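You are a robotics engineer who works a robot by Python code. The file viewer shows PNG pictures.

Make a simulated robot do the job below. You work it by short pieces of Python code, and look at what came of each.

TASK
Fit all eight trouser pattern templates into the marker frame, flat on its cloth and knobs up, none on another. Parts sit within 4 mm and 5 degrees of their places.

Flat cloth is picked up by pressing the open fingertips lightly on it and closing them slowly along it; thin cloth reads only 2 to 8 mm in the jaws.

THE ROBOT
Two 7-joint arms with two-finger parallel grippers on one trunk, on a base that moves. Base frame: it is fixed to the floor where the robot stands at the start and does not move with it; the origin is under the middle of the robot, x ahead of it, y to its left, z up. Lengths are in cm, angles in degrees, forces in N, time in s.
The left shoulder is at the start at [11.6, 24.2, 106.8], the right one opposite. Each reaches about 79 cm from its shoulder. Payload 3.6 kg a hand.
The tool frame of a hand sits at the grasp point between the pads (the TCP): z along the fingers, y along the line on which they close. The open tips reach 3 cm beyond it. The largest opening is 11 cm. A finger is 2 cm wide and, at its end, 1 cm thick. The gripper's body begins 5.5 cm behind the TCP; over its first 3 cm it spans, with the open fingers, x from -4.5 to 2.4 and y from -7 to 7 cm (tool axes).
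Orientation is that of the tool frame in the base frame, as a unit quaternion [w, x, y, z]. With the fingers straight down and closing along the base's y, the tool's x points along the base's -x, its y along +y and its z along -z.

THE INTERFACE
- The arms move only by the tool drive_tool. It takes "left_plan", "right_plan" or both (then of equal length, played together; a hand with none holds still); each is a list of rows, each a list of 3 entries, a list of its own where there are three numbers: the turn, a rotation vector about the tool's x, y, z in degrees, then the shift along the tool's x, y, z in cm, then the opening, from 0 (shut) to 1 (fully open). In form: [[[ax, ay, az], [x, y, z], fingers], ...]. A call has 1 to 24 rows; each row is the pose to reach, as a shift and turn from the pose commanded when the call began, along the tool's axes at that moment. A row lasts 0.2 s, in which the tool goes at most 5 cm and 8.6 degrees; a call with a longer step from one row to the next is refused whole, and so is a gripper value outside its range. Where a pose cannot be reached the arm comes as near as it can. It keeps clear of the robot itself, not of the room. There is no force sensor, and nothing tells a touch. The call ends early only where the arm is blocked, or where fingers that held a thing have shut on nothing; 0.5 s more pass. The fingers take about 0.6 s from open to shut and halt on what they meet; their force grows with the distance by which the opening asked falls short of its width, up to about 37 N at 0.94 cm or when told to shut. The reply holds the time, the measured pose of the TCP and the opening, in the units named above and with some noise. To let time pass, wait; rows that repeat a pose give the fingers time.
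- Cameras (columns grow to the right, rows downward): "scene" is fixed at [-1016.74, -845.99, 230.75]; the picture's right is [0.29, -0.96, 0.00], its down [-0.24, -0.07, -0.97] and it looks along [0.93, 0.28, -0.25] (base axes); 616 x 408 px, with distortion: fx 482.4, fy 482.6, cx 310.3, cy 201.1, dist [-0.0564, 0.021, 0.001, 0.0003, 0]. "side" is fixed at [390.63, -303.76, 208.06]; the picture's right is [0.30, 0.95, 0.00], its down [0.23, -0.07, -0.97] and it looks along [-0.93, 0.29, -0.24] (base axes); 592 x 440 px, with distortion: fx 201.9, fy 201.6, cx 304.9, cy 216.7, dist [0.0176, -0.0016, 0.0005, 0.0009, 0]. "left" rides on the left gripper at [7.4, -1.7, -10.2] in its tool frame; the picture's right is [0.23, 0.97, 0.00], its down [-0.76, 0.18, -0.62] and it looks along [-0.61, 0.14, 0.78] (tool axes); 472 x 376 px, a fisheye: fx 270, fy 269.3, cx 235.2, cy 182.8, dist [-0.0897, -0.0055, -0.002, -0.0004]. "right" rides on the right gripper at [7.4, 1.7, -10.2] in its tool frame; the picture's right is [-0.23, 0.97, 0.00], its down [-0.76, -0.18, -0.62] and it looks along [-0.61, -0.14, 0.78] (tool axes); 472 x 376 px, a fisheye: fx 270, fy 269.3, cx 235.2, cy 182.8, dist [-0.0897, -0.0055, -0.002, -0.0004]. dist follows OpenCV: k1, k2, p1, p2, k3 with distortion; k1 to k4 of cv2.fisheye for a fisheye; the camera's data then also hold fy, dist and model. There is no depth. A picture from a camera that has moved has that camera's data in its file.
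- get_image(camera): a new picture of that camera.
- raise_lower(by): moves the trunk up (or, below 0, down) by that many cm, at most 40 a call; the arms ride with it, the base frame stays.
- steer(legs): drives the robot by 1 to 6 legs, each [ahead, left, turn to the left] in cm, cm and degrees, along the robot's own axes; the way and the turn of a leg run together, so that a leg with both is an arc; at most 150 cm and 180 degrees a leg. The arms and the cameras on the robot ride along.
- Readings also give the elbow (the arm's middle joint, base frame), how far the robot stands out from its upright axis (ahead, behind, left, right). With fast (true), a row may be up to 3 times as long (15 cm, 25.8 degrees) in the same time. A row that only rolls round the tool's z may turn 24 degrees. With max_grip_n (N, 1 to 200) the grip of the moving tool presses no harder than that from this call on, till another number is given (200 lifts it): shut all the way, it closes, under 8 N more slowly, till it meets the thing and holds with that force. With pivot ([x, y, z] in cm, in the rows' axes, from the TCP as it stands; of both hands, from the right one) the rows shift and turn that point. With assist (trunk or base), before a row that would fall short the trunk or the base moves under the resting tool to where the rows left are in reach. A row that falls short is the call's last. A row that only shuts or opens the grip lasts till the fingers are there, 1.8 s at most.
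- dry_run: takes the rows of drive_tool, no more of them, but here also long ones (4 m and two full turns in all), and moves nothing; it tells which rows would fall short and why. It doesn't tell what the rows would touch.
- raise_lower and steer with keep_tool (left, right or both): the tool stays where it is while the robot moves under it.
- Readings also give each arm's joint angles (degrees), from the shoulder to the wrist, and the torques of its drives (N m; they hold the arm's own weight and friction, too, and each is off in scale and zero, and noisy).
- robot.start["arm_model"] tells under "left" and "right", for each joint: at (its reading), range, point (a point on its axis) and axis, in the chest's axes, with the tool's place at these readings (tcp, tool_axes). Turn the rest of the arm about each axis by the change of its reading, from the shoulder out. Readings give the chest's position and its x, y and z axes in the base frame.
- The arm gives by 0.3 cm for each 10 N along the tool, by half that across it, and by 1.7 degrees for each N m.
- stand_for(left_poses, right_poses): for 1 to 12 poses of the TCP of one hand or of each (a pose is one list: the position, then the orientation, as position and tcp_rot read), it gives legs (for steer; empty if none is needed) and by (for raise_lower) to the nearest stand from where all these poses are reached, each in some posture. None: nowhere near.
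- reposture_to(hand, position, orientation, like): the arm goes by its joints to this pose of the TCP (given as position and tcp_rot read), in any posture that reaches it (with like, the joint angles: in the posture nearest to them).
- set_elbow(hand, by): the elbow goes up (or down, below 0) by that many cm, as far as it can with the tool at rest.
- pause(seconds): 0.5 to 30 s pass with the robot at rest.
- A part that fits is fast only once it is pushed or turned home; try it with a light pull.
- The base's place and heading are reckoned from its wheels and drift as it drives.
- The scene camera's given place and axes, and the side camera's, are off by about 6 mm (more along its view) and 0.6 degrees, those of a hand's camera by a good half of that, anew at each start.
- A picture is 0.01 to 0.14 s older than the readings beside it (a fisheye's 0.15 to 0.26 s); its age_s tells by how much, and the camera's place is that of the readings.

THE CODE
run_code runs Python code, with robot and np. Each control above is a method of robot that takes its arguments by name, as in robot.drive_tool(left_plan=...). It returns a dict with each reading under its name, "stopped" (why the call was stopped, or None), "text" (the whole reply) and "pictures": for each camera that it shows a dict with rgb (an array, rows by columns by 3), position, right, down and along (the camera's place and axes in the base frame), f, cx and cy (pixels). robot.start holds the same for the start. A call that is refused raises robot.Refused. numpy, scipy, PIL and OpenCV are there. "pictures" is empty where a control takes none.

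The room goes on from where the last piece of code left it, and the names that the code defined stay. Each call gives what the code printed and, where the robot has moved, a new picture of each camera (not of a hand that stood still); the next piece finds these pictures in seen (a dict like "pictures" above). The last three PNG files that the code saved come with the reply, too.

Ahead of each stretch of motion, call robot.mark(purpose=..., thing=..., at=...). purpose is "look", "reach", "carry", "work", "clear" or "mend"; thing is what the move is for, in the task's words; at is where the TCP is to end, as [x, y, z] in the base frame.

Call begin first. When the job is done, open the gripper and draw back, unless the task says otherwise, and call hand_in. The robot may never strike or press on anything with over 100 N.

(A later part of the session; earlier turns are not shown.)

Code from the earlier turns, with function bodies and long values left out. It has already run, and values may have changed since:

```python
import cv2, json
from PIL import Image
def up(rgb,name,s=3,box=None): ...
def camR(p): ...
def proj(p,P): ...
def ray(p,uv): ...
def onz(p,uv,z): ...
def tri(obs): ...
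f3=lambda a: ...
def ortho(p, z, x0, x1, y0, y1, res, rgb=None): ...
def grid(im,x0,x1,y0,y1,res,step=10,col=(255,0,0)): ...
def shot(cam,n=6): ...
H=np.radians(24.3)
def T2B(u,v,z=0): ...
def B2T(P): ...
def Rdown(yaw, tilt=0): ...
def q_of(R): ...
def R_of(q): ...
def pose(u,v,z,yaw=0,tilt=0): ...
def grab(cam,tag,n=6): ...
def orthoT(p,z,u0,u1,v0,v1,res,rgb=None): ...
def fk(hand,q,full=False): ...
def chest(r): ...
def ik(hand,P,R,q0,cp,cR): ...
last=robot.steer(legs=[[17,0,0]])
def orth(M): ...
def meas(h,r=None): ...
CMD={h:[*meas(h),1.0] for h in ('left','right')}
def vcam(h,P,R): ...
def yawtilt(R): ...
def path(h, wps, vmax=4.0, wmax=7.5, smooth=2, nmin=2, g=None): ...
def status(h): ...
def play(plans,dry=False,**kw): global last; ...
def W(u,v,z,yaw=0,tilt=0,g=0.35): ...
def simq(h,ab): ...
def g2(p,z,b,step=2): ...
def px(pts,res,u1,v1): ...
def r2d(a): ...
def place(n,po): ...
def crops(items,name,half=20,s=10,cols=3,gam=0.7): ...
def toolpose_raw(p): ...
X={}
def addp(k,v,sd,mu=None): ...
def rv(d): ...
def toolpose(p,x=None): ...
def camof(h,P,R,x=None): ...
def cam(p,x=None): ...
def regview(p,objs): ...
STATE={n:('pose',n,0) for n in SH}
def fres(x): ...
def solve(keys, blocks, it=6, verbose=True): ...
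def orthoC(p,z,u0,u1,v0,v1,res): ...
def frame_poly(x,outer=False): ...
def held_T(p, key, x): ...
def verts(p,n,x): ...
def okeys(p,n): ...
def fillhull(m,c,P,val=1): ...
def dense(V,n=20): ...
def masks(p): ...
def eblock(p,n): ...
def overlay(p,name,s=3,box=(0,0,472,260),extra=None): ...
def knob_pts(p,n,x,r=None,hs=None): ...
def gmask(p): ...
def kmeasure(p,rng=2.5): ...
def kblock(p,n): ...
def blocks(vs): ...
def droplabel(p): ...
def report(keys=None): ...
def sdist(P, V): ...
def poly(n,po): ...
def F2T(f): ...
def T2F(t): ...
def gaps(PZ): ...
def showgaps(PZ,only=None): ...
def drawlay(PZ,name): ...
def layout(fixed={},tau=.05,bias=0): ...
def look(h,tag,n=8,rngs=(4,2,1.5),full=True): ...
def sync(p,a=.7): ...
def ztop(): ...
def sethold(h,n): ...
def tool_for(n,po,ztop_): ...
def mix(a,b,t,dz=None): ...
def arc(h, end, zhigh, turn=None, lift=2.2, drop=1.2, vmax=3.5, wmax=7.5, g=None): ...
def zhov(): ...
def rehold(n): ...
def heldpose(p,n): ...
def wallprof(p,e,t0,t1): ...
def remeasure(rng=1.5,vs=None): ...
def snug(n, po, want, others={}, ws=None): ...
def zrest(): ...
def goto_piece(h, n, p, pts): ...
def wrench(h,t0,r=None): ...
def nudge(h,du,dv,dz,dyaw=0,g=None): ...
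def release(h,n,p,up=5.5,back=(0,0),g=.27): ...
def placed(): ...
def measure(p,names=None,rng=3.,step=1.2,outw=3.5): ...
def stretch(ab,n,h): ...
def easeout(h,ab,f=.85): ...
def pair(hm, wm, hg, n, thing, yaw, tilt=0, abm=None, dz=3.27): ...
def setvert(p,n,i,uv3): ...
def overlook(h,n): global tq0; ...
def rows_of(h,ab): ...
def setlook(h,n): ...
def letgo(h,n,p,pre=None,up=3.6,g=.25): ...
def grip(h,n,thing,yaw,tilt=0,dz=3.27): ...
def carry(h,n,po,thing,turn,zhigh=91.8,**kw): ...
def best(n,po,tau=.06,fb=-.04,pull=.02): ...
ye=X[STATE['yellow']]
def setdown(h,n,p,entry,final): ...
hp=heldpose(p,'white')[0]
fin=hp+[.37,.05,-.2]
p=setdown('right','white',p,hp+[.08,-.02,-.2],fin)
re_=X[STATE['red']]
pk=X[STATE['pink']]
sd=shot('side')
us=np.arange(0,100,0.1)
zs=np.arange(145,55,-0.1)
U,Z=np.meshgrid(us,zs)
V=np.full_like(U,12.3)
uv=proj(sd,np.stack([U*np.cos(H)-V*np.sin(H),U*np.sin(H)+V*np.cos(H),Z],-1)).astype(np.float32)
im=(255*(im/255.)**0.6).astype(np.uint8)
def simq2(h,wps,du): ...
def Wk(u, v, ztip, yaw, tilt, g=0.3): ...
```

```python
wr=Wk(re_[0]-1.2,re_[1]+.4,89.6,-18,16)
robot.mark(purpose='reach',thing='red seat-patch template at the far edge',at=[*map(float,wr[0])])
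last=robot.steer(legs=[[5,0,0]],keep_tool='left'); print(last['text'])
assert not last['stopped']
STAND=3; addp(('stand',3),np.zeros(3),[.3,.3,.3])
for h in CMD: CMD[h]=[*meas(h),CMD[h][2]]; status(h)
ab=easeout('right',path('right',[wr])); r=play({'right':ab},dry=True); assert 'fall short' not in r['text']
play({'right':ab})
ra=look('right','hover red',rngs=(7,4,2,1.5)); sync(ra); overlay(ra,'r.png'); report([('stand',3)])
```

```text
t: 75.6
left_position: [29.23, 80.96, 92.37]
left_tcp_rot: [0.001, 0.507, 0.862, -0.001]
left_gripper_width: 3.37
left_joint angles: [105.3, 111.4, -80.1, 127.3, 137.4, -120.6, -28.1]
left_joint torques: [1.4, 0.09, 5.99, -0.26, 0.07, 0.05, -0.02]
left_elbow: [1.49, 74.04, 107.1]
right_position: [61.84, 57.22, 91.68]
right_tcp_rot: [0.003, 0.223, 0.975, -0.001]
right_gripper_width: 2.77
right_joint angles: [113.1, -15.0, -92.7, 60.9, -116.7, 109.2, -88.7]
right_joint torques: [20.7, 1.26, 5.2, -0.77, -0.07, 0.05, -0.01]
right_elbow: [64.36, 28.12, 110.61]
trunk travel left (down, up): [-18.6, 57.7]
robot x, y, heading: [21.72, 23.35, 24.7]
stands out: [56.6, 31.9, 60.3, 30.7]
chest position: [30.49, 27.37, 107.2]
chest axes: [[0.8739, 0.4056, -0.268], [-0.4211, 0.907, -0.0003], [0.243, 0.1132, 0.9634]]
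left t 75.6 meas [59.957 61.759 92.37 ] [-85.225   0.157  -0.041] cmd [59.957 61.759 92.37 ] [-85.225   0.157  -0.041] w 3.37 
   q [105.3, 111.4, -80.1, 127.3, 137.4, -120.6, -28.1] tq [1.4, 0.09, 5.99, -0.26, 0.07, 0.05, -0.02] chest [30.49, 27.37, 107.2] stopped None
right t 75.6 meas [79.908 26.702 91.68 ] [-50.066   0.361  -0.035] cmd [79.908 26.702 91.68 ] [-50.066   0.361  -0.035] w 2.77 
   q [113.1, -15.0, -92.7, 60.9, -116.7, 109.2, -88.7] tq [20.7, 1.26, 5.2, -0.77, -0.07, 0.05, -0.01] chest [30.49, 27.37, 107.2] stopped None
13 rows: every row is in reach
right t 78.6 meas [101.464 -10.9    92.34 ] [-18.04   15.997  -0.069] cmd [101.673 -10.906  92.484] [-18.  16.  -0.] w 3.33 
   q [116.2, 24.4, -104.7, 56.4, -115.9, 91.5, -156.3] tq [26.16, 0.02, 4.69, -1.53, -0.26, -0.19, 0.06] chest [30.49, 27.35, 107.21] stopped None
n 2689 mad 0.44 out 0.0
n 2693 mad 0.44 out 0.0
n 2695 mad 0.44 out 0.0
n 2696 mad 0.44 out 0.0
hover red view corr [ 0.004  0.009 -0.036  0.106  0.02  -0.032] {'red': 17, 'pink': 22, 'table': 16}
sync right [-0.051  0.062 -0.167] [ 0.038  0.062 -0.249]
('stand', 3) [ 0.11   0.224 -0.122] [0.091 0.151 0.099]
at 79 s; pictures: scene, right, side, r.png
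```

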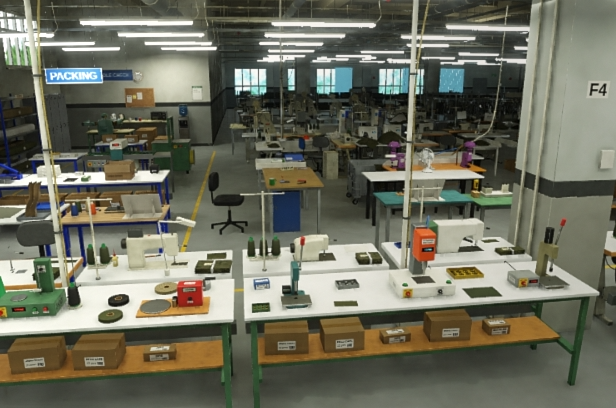

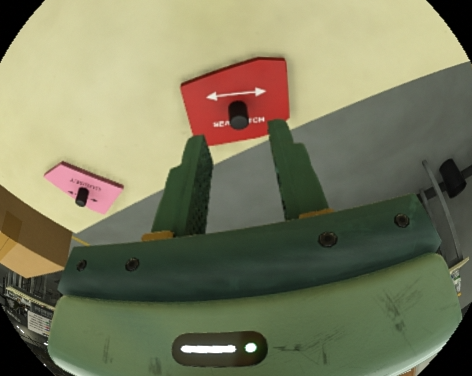

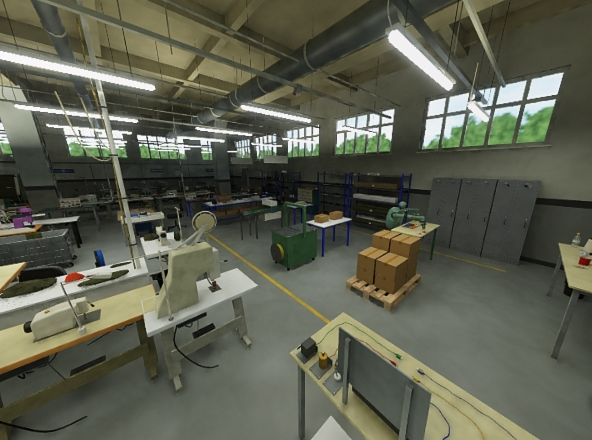

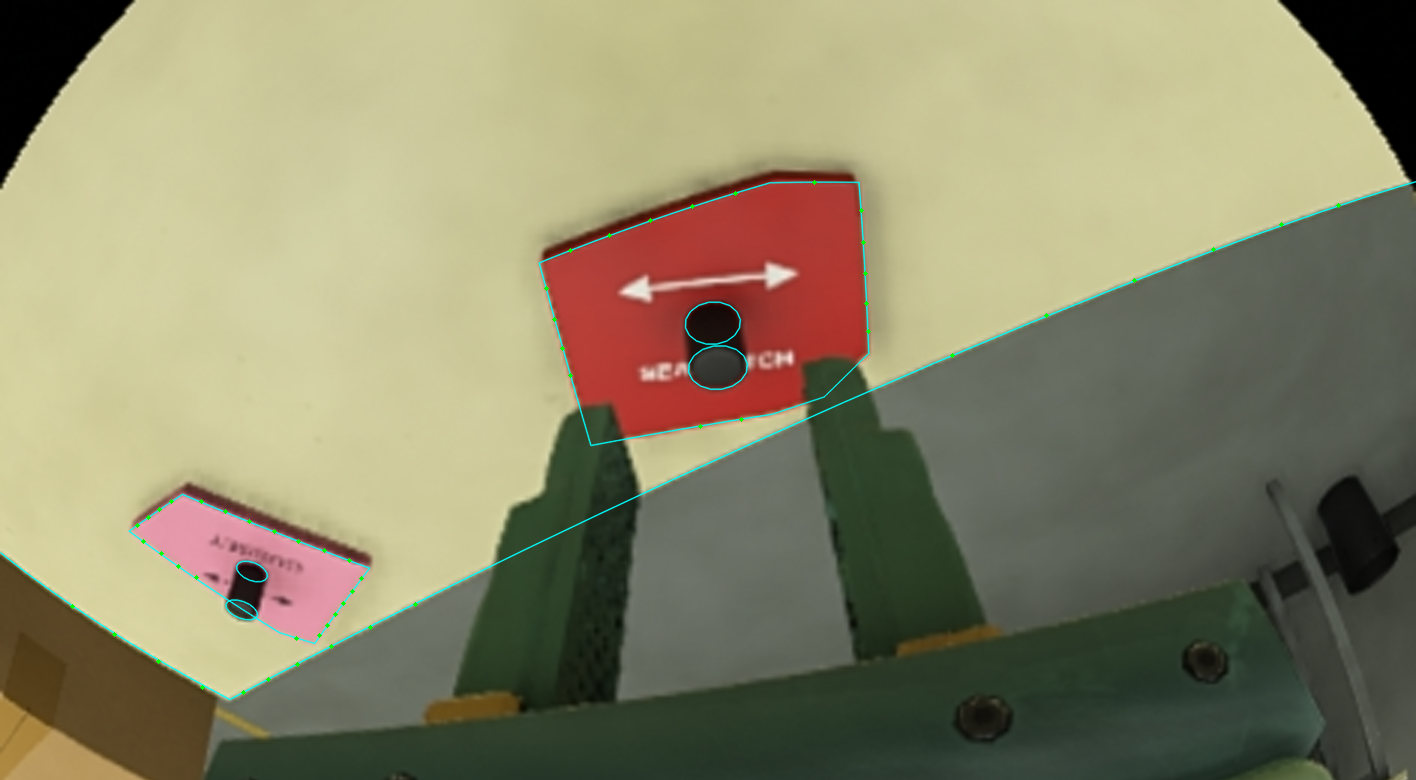

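```python
def wgrip(n,yaw,tilt):
    o=X[STATE[n]]; zt_=np.sin(np.radians(tilt))+.22; f=((1.6-zt_)/2)*np.tan(np.radians(tilt))
    return Wk(o[0]+f*np.cos(np.radians(yaw)),o[1]+f*np.sin(np.radians(yaw)),ztop()+.05+zt_,yaw,tilt,.27)
def grip(h,n,thing,yaw,tilt=0):
    wg=wgrip(n,yaw,tilt); ab=easeout(h,path(h,[wg],vmax=2.4))+[(wg[0],wg[1],0)]
    robot.mark(purpose='reach',thing=thing,at=[*map(float,wg[0])]); play({h:ab},max_grip_n=25); sethold(h,n)
    p=look(h,'grip '+n); print(X[STATE[n]],heldpose(p,n)); overlay(p,'c.png'); sync(p,.5); return p
p=grip('right','red','knob of the red seat-patch template',-18,16)
assert 1.1<last['right_gripper_width']<1.5
PZ=layout(placed(),tau=.08); showgaps(PZ,'red')
p=carry('right','red',best('red',PZ['red']),'red seat-patch template into the marker frame',-153,zhigh=92)
```

```text
right t 80.5 meas [103.03  -11.442  88.02 ] [-18.008  15.871  -0.299] cmd [103.044 -11.343  87.954] [-18.  16.   0.] w 1.26 
   q [110.9, 21.9, -104.4, 49.9, -115.5, 86.8, -157.4] tq [27.01, 0.26, 4.78, -1.59, -0.21, -0.16, 0.0] chest [30.5, 27.35, 107.2] stopped None
in hand [0.316 0.059 3.51 ]
n 2747 mad 0.43 out 0.0
n 2747 mad 0.43 out 0.0
n 2747 mad 0.43 out 0.0
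grip red view corr [-0.046 -0.015 -0.026 -0.027  0.014  0.025] {'red': 15, 'pink': 20, 'table': 10}
[ 0.206  0.004  3.544  0.008 -0.016  0.046] (array([103.701, -11.632, -24.605]), np.float64(84.59208000930732), array([ 0.107, -0.088]))
sync right [-0.071 -0.038  0.103] [-0.206  0.231 -0.159]
('yellow', 'red') [0.21 0.19 0.2  0.21]
('red', 'frame') [0.14 0.09]
('red', 'orange') [0.18 0.4  0.25]
('red', 'blue') [0.2  0.22 0.21 0.21 0.24 0.27 0.34 0.14]
('red', 'white') [0.24 0.18 0.2  0.23]
('red', 'frame') [0.2  0.18]
('red', 'orange') [0.16 0.31 0.23]
('red', 'blue') [0.22 0.18 0.22 0.26 0.3  0.29 0.34 0.09]
('red', 'white') [0.2  0.18 0.18 0.21]
24 rows: every row is in reach
right t 85.7 meas [69.234 25.443 89.48 ] [-171.897   16.09    -0.247] cmd [69.259 25.569 89.453] [-171.925   15.919   -0.156] w 1.26 
   q [95.8, -12.0, -77.4, 78.1, -134.2, 131.3, 36.0] tq [18.81, -1.6, 5.57, 1.79, 0.1, 0.29, -0.01] chest [30.48, 27.37, 107.2] stopped None
n 2840 mad 0.43 out 0.0
n 2848 mad 0.43 out 0.0
n 2853 mad 0.43 out 0.0
over red view corr [-0.042 -0.033  0.031  0.013  0.045 -0.034] {'orange': 20, 'teal': 3, 'yellow': 6, 'blue': 13, 'red': 11, 'white': 5, 'fout': 11, 'table': 12}
[ 0.193  0.002  3.553 -0.012  0.002 -0.091] [ 0.228  0.01   3.545  0.022 -0.105  0.063] (array([  68.349,   25.209, -178.421]), np.float64(86.05631239879227), array([0.26 , 0.003]))
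('red', 'frame') [0.46 0.43]
('red', 'orange') [0.28 0.36 0.37]
('red', 'blue') [ 0.17 -0.12  0.01  0.08  0.42  0.11  0.11 -0.2 ]
('red', 'white') [0.39 0.41 0.36 0.45]
at 86 s; pictures: scene, right, side, c.png, r.png
```

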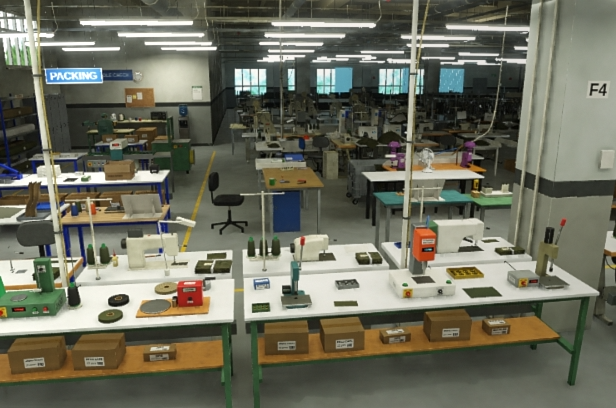

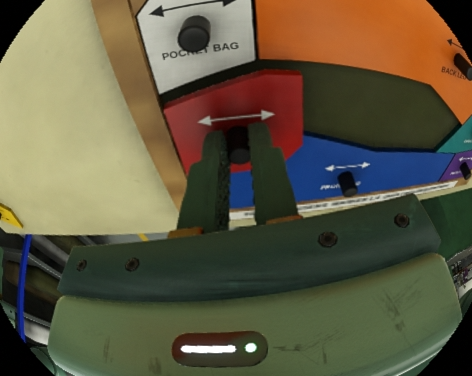

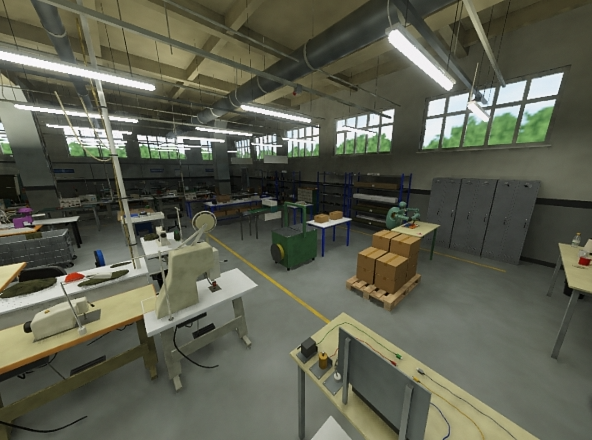

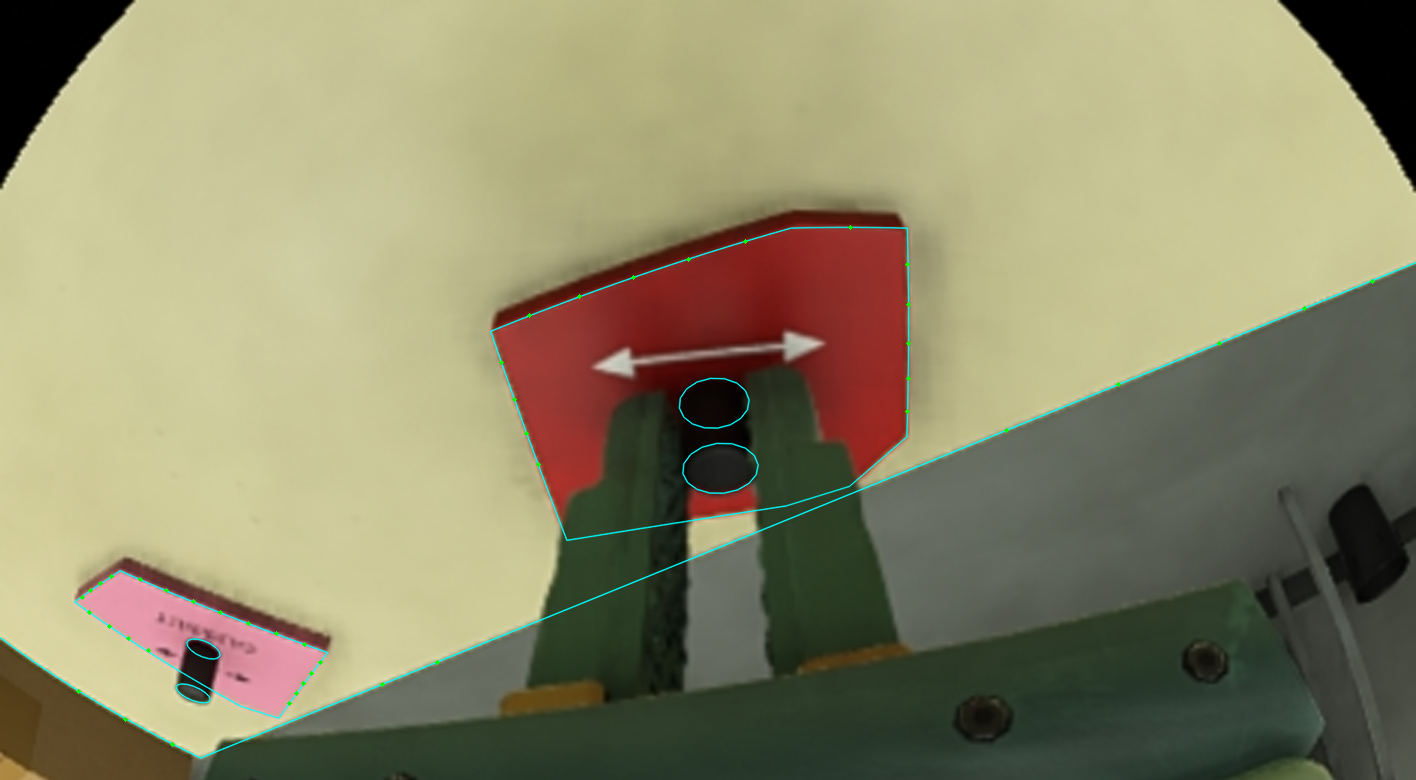

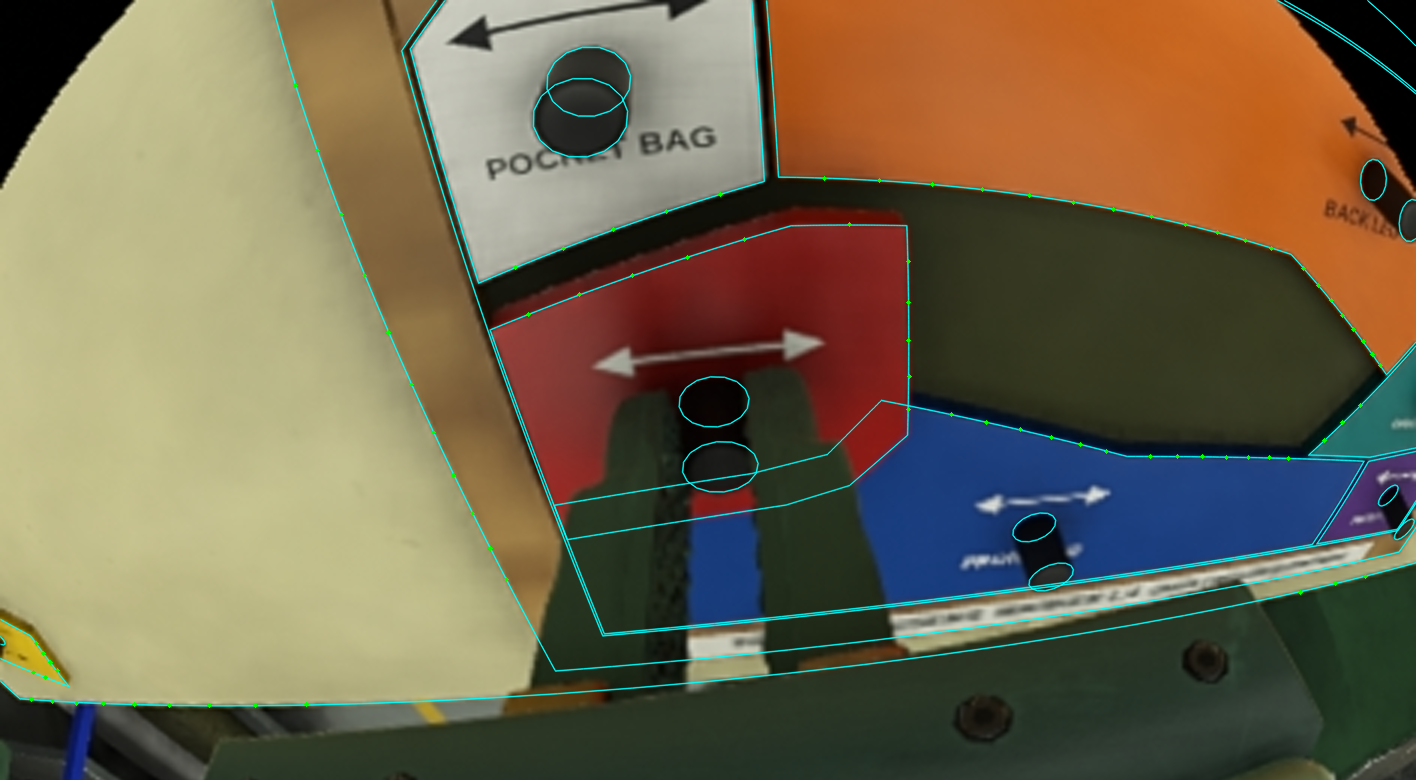

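```python
def align(h,n,p,po):
    z=zrest()+.04; hp=heldpose(p,n)
    ab=goto_piece(h,n,p,[(po,z+.85),(po,z+.78)]); play({h:ab}); return overlook(h,n)
PZ=layout(placed(),tau=.08); en=best('red',PZ['red'],fb=-.02); print(en,PZ['red'])
p=align('right','red',p,en)
```

```text
('red', 'frame') [0.19 0.15]
('red', 'orange') [0.17 0.34 0.25]
('red', 'blue') [0.2  0.18 0.2  0.23 0.27 0.26 0.32 0.09]
('red', 'white') [0.2  0.16 0.16 0.2 ]
[ 68.475  25.489 181.613] [ 68.454  25.55  181.753]
bias [ 0.154  0.255 -0.072] [ 0.053 -0.164  0.024]
right t 86.6 meas [69.233 25.586 89.1  ] [-171.819   15.681   -0.018] cmd [69.37  25.849 89.124] [-171.902   15.662   -0.115] w 1.26 
   q [95.7, -12.4, -77.8, 77.6, -134.5, 130.9, 36.1] tq [19.6, -1.78, 5.93, 1.82, 0.16, 0.41, 0.06] chest [30.49, 27.37, 107.19] stopped None
n 2928 mad 0.43 out 0.0
n 2944 mad 0.43 out 0.0
n 2944 mad 0.43 out 0.0
over red view corr [ 0.037  0.045  0.02   0.038  0.015 -0.041] {'orange': 18, 'teal': 3, 'yellow': 5, 'blue': 13, 'red': 12, 'fout': 10, 'table': 9}
[ 0.228  0.01   3.545  0.017 -0.096  0.058] [ 0.224  0.006  3.536  0.028 -0.114  0.069] (array([  68.513,   25.505, -178.355]), np.float64(85.70488360815025), array([-0.247, -0.114]))
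('red', 'frame') [0.17 0.13]
('red', 'orange') [0.13 0.32 0.21]
('red', 'blue') [0.24 0.22 0.24 0.26 0.29 0.3  0.36 0.13]
('red', 'white') [0.16 0.12 0.12 0.16]
at 87 s; pictures: scene, right, side, r.png
```

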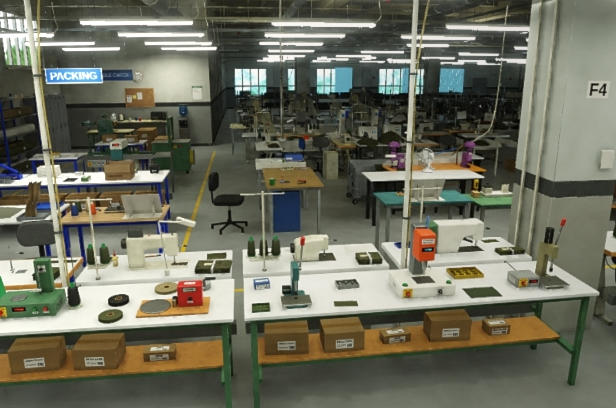

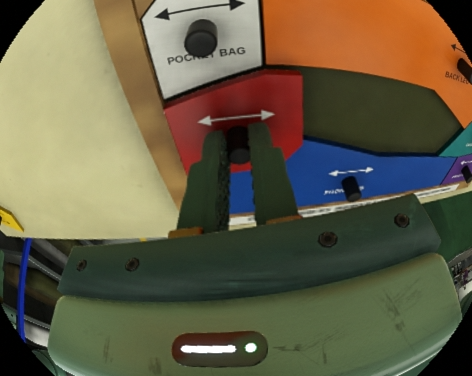

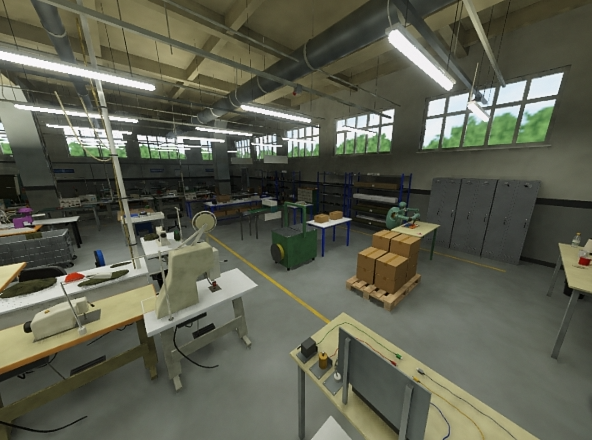

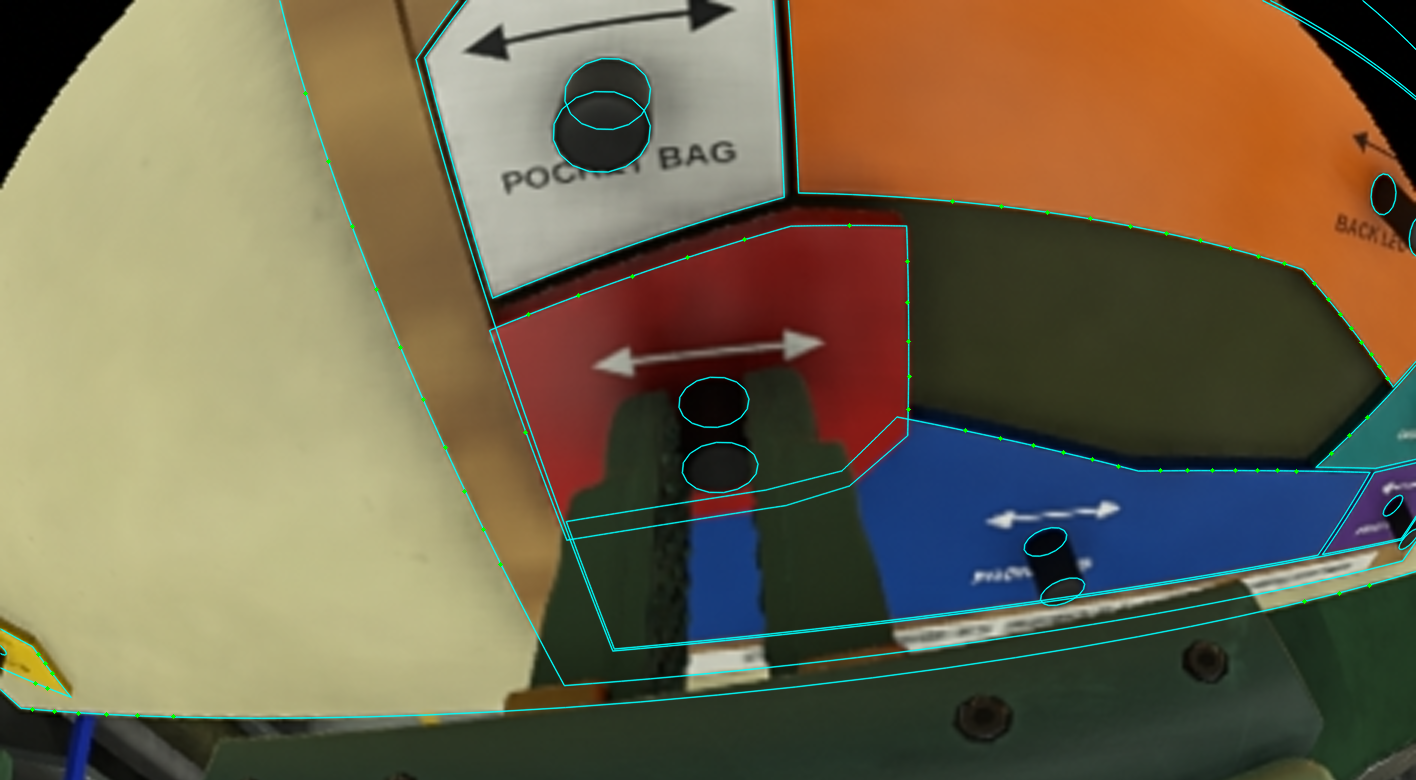

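```python
def sink(h,n,p,entry,final):
    z=zrest()+.03; entry=np.array(entry,float); final=np.array(final,float)
    ab=goto_piece(h,n,p,[(entry,z+.58),(entry,z+.3),((entry+2*final)/3,z+.14),(final,z-.0)])
    play({h:ab}); return setlook(h,n)
hp=heldpose(p,'red')[0]
p=sink('right','red',p,hp+[-.02,0,0],hp+[-.06,.08,.1])
```

```text
bias [ 0.129  0.236 -0.047] [ 0.046  0.114 -0.002]
right t 87.7 meas [69.197 25.822 88.4  ] [-171.799   15.758   -0.164] cmd [69.325 25.924 88.349] [-171.761   15.891   -0.269] w 1.26 
   q [94.8, -12.5, -78.2, 77.3, -134.7, 130.1, 36.3] tq [17.54, -1.36, 5.52, 2.2, 0.06, 0.02, 0.06] chest [30.49, 27.35, 107.2] stopped None
force by hand on world (u,v,z) N [-0.7  0.9 -4.1] moment [ 0.31  0.01 -0.08] res [ 0.77 -0.64 -0.36 -0.45  0.01  0.01 -0.  ]
n 3020 mad 0.42 out 0.0
n 3021 mad 0.42 out 0.0
n 3021 mad 0.43 out 0.0
set red view corr [-0.04  -0.045  0.041 -0.086 -0.039  0.014] {'orange': 16, 'teal': 3, 'yellow': 4, 'blue': 14, 'red': 5, 'fout': 10, 'table': 9}
[ 0.224  0.005  3.537  0.026 -0.122  0.086] (array([  68.375,   25.604, -178.306]), np.float64(85.02110856280613), array([-0.135, -0.104])) 84.90005608221925
('red', 'frame') [0.07 0.03]
('red', 'orange') [0.28 0.49 0.35]
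('red', 'blue') [0.13 0.21 0.13 0.13 0.13 0.17 0.26 0.12]
('red', 'white') [0.31 0.22 0.26 0.27]
at 88 s; pictures: scene, right, side, r.png, c.png
```

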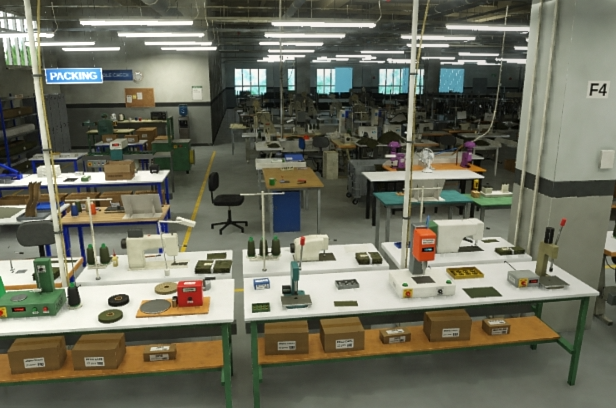

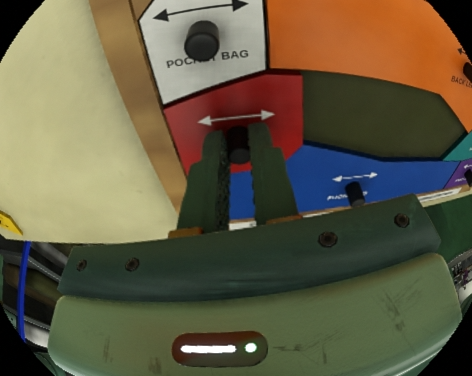

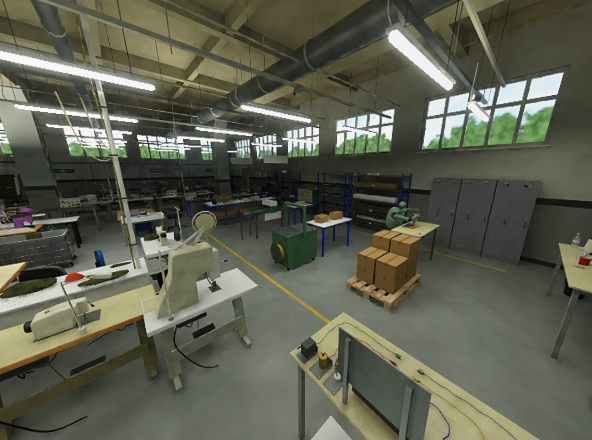

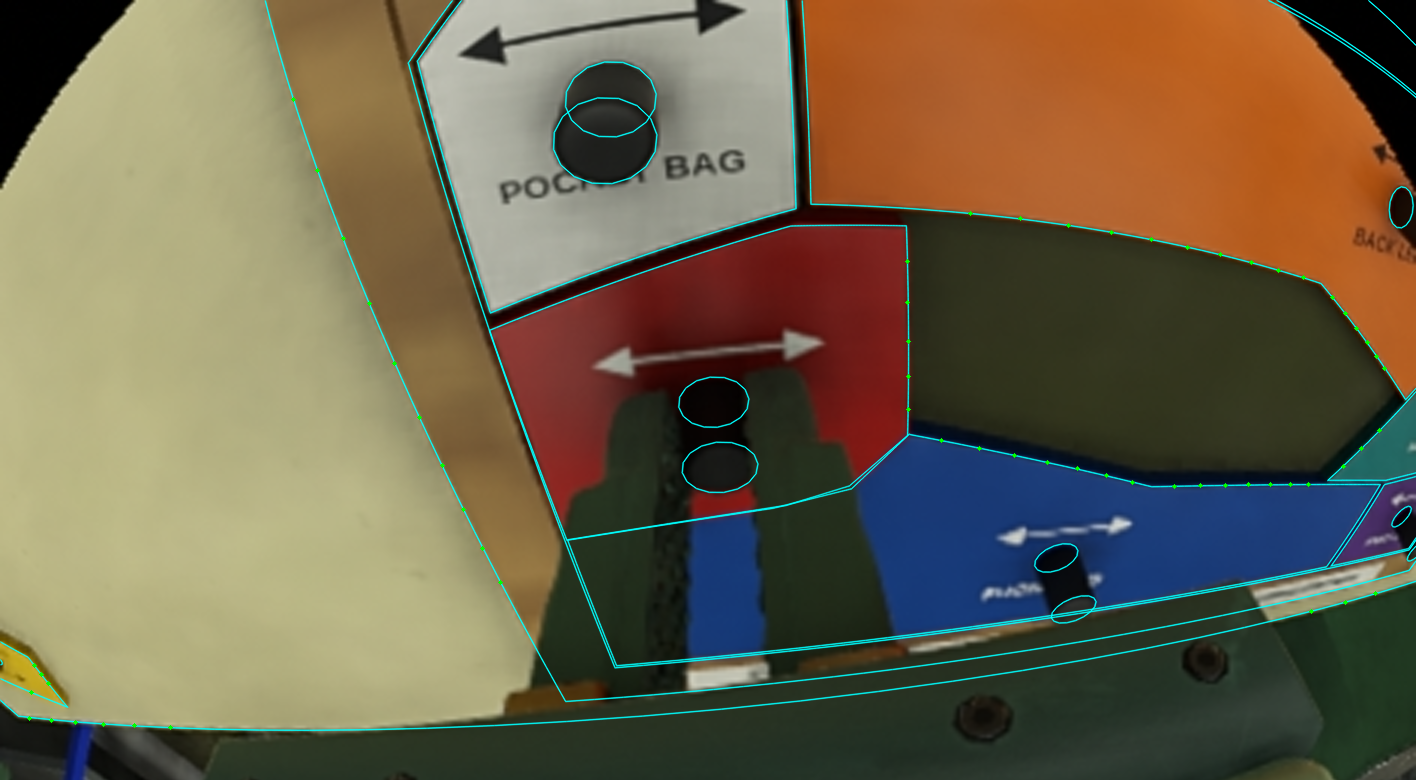

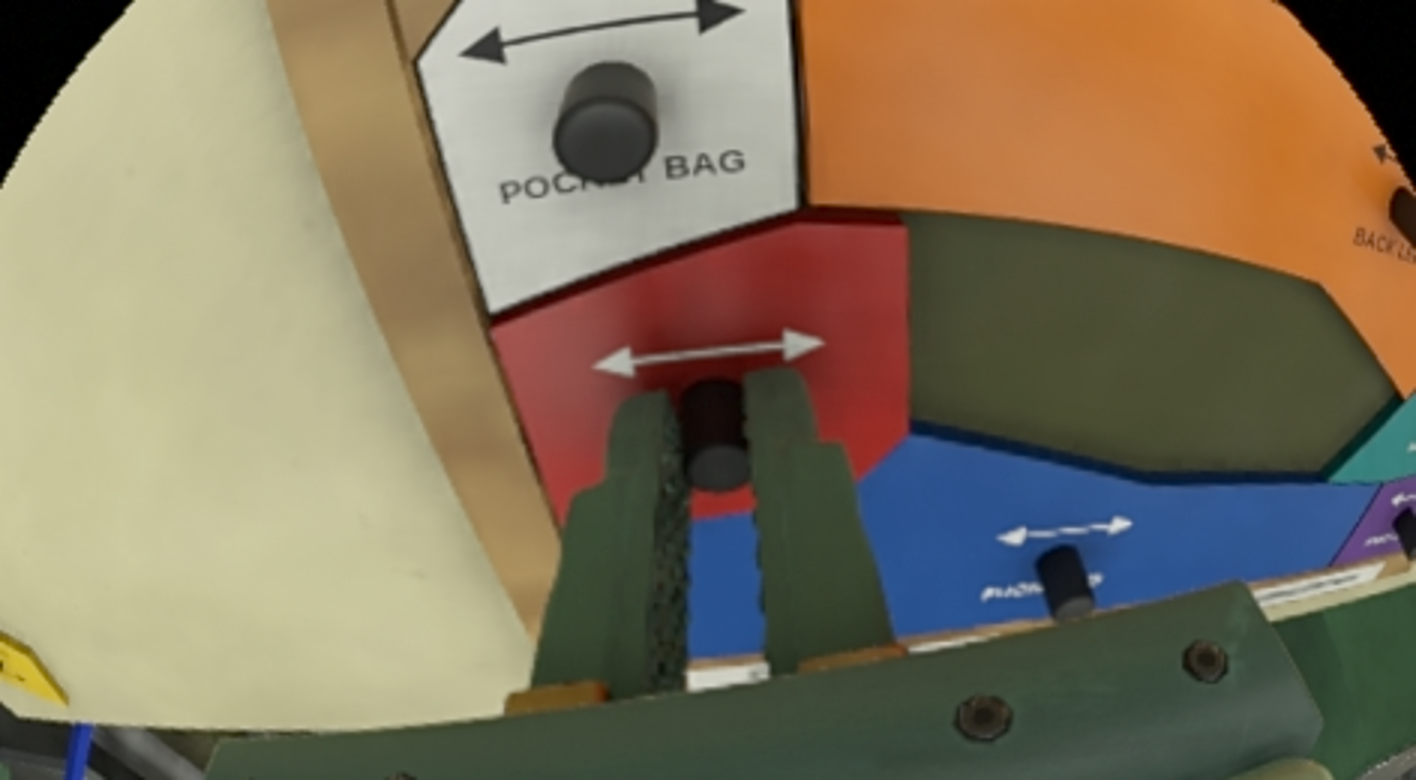

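```python
sync(p,.8)
letgo('right','red',p,(.03,-.02,-.05))
la=look('left','hover yellow2'); sync(la,1.)
pk=X[STATE['pink']]
wr=Wk(pk[0]-1.3,pk[1]+1.0,89.6,-38,22)
abm=easeout('right',arc('right',wr,92.6,turn=134,lift=0,drop=0,vmax=4.2,wmax=8.3))
ra,p=pair('right',wr,'left','yellow','knob of the yellow knee-patch template (left hand); pink template (right hand)',-85,abm=abm,dz=3.3)
PZ=layout(placed(),tau=.08); showgaps(PZ,'yellow'); showgaps(PZ,'pink')
```

```text
sync right [-0.216 -0.213  0.139] [-0.194 -0.229 -0.066]
right t 89.3 meas [69.442 25.734 91.92 ] [-171.592   15.672   -0.049] cmd [69.182 25.733 92.059] [-171.864   15.732   -0.082] w 2.76 
   q [99.5, -12.9, -76.6, 76.7, -132.0, 132.7, 35.2] tq [18.39, -0.34, 5.76, 1.63, 0.17, 0.38, -0.08] chest [30.5, 27.37, 107.19] stopped None
n 3066 mad 0.43 out 0.0
n 3067 mad 0.43 out 0.0
n 3067 mad 0.43 out 0.0
hover yellow2 view corr [ 0.003 -0.05  -0.036  0.011  0.047  0.048] {'yellow': 18, 'table': 16}
sync left [-0.057 -0.08  -0.02 ] [-0.036  0.131  0.129]
19 rows: every row is in reach
right t 94.6 meas [100.782 -28.959  92.16 ] [-37.925  21.796   0.285] cmd [100.668 -29.208  92.382] [-38.  22.   0.] w 3.36 
   q [119.1, 39.6, -112.2, 56.4, -116.5, 85.1, -148.4] tq [23.84, -1.53, 5.03, -1.99, -0.26, -0.2, 0.02] chest [30.53, 27.45, 107.19] stopped None
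left t 94.6 meas [59.816 61.35  87.82 ] [-85.127   0.041   0.157] cmd [59.802 61.33  87.816] [-85.  -0.   0.] w 1.27 
   q [105.5, 112.3, -89.6, 129.0, 125.6, -109.6, -33.6] tq [1.95, -0.26, 6.03, -0.15, -0.04, 0.11, -0.04] chest [30.53, 27.45, 107.19] stopped None
in hand [-0.008 -0.012  3.302]
n 3108 mad 0.43 out 0.0
n 3112 mad 0.42 out 0.0
n 3112 mad 0.42 out 0.0
hover view corr [-0.002 -0.075  0.015 -0.051 -0.001  0.015] {'pink': 22, 'table': 12}
sync right [ 0.11   0.19  -0.217] [0.302 0.005 0.135]
n 3144 mad 0.43 out 0.0
n 3144 mad 0.43 out 0.0
n 3143 mad 0.43 out 0.0
grip yellow view corr [-0.041 -0.01  -0.032  0.021  0.075 -0.029] {'yellow': 17, 'table': 11}
[ 0.043  0.018  3.249  0.134 -0.072 -0.089] (array([ 59.741,  61.355, -23.488]), np.float64(84.57322531730654), array([-0.132,  0.123]))
sync left [-0.081 -0.02   0.006] [ 0.015 -0.092 -0.12 ]
('yellow', 'pink') [0.19 0.23 0.24 0.17]
('yellow', 'orange') [0.15 0.17]
('yellow', 'blue') [0.3  0.29 0.29 0.31]
('yellow', 'red') [0.18 0.22 0.2  0.23]
('yellow', 'pink') [0.19 0.23 0.24 0.17]
('pink', 'orange') [0.34 0.14 0.25 0.26 0.27]
('pink', 'teal') [0.2  0.2  0.16]
('pink', 'blue') [0.16 0.17 0.24]
at 95 s; pictures: scene, right, left, side, r.png, l.png
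```

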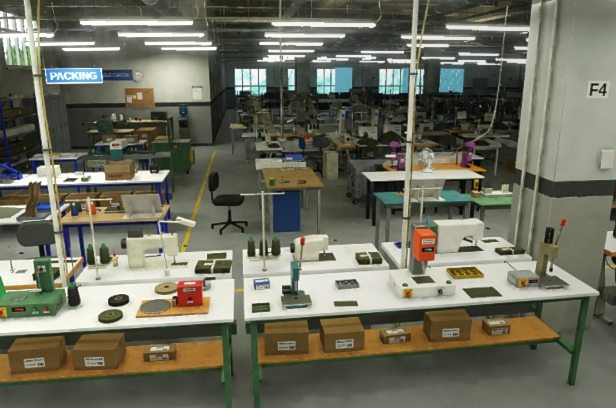

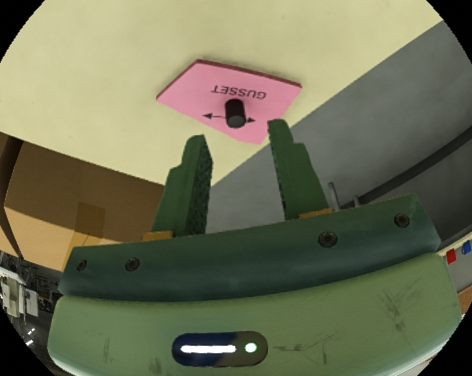

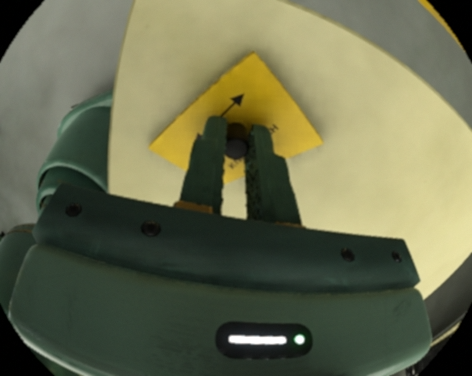

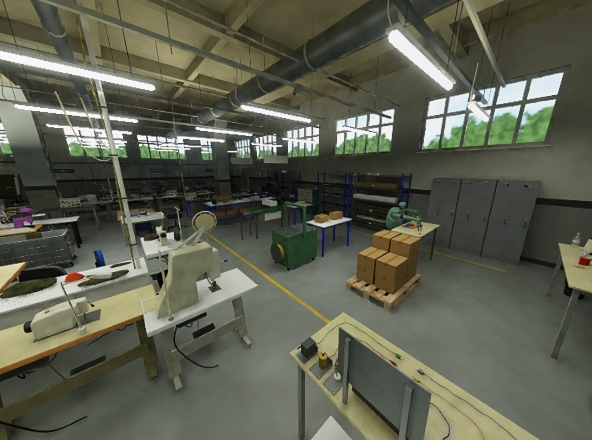

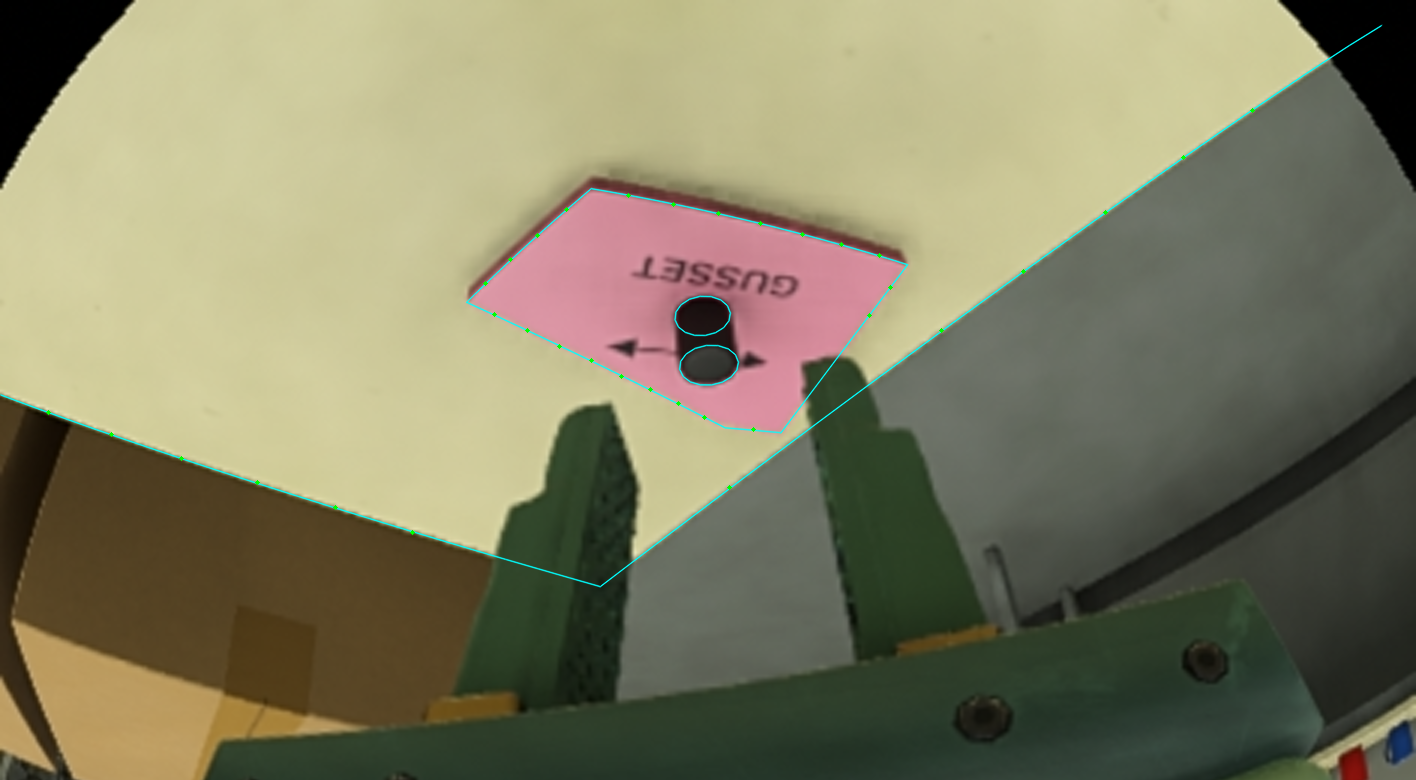

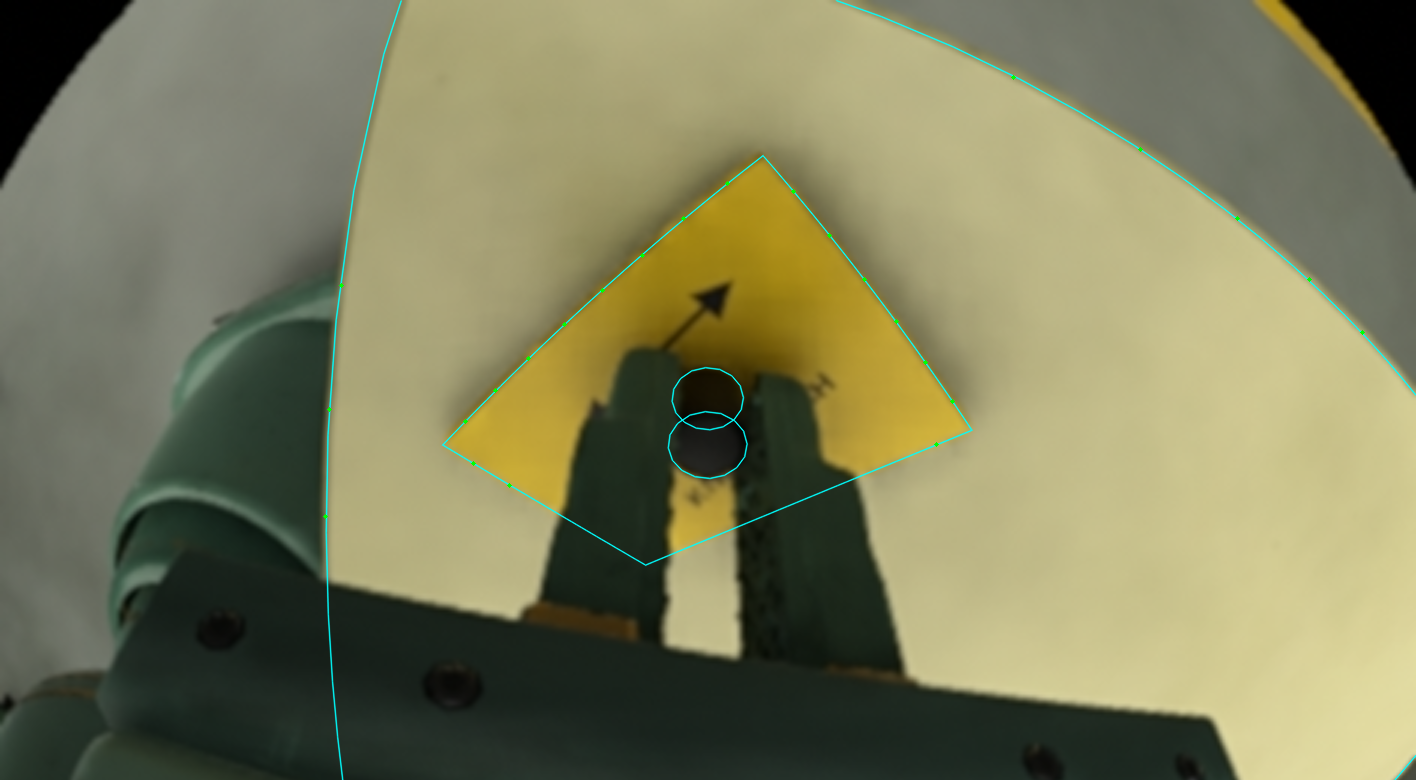

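```python
def carry(h,n,po,thing,turn,zhigh=91.8,bulge=0,**kw):
    w=tool_for(n,po,zhov()); ab=easeout(h,arc(h,w,zhigh,turn=turn,wmax=8.45,**kw))
    P0=CMD[h][0]; L=np.linalg.norm((w[0]-P0)[:2])
    ab=[(P+T2B(bulge*np.sin(np.pi*np.linalg.norm((P-P0)[:2])/L),0),R,g) for P,R,g in ab]
    r=play({h:ab},dry=True)
    if 'fall short' in r['text']: raise RuntimeError('short')
    robot.mark(purpose='carry',thing=thing,at=[*map(float,tool_for(n,po,zrest())[0])])
    play({h:ab}); return overlook(h,n)
en=PZ['yellow']+[-.08,-.08,0]; showgaps({'yellow':en,**placed()},'yellow')
p=carry('left','yellow',en,'yellow knee-patch template into the marker frame',-156,bulge=3)
```

```text
('yellow', 'orange') [0.22 0.24]
('yellow', 'blue') [0.24 0.24 0.27 0.25]
('yellow', 'red') [0.25 0.28 0.28 0.26]
24 rows: every row is in reach
left t 99.8 meas [68.963 17.6   89.09 ] [120.062   0.218   0.07 ] cmd [68.879 17.553 89.223] [119.746   0.105  -0.049] w 1.27 
   q [96.3, 21.8, -78.1, 122.2, 132.5, -127.4, -96.0] tq [12.86, 0.24, 6.32, 1.03, -0.06, 0.13, 0.06] chest [30.43, 27.43, 107.32] stopped None
n 3212 mad 0.43 out 0.0
n 3214 mad 0.43 out 0.0
n 3215 mad 0.43 out 0.0
over yellow view corr [-0.023 -0.047  0.098 -0.058  0.051 -0.018] {'orange': 9, 'teal': 3, 'yellow': 17, 'blue': 6, 'fout': 7, 'table': 4}
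[ 0.033  0.021  3.27   0.14  -0.091 -0.14 ] [ 0.056  0.019  3.218  0.137 -0.129 -0.084] (array([  68.891,   17.487, -178.325]), np.float64(86.0058970670892), array([ 0.17 , -0.009]))
('yellow', 'orange') [0.23 0.2 ]
('yellow', 'blue') [0.26 0.25 0.29 0.29]
('yellow', 'red') [0.29 0.27 0.28 0.29]
at 100 s; pictures: scene, left, side, l.png
```

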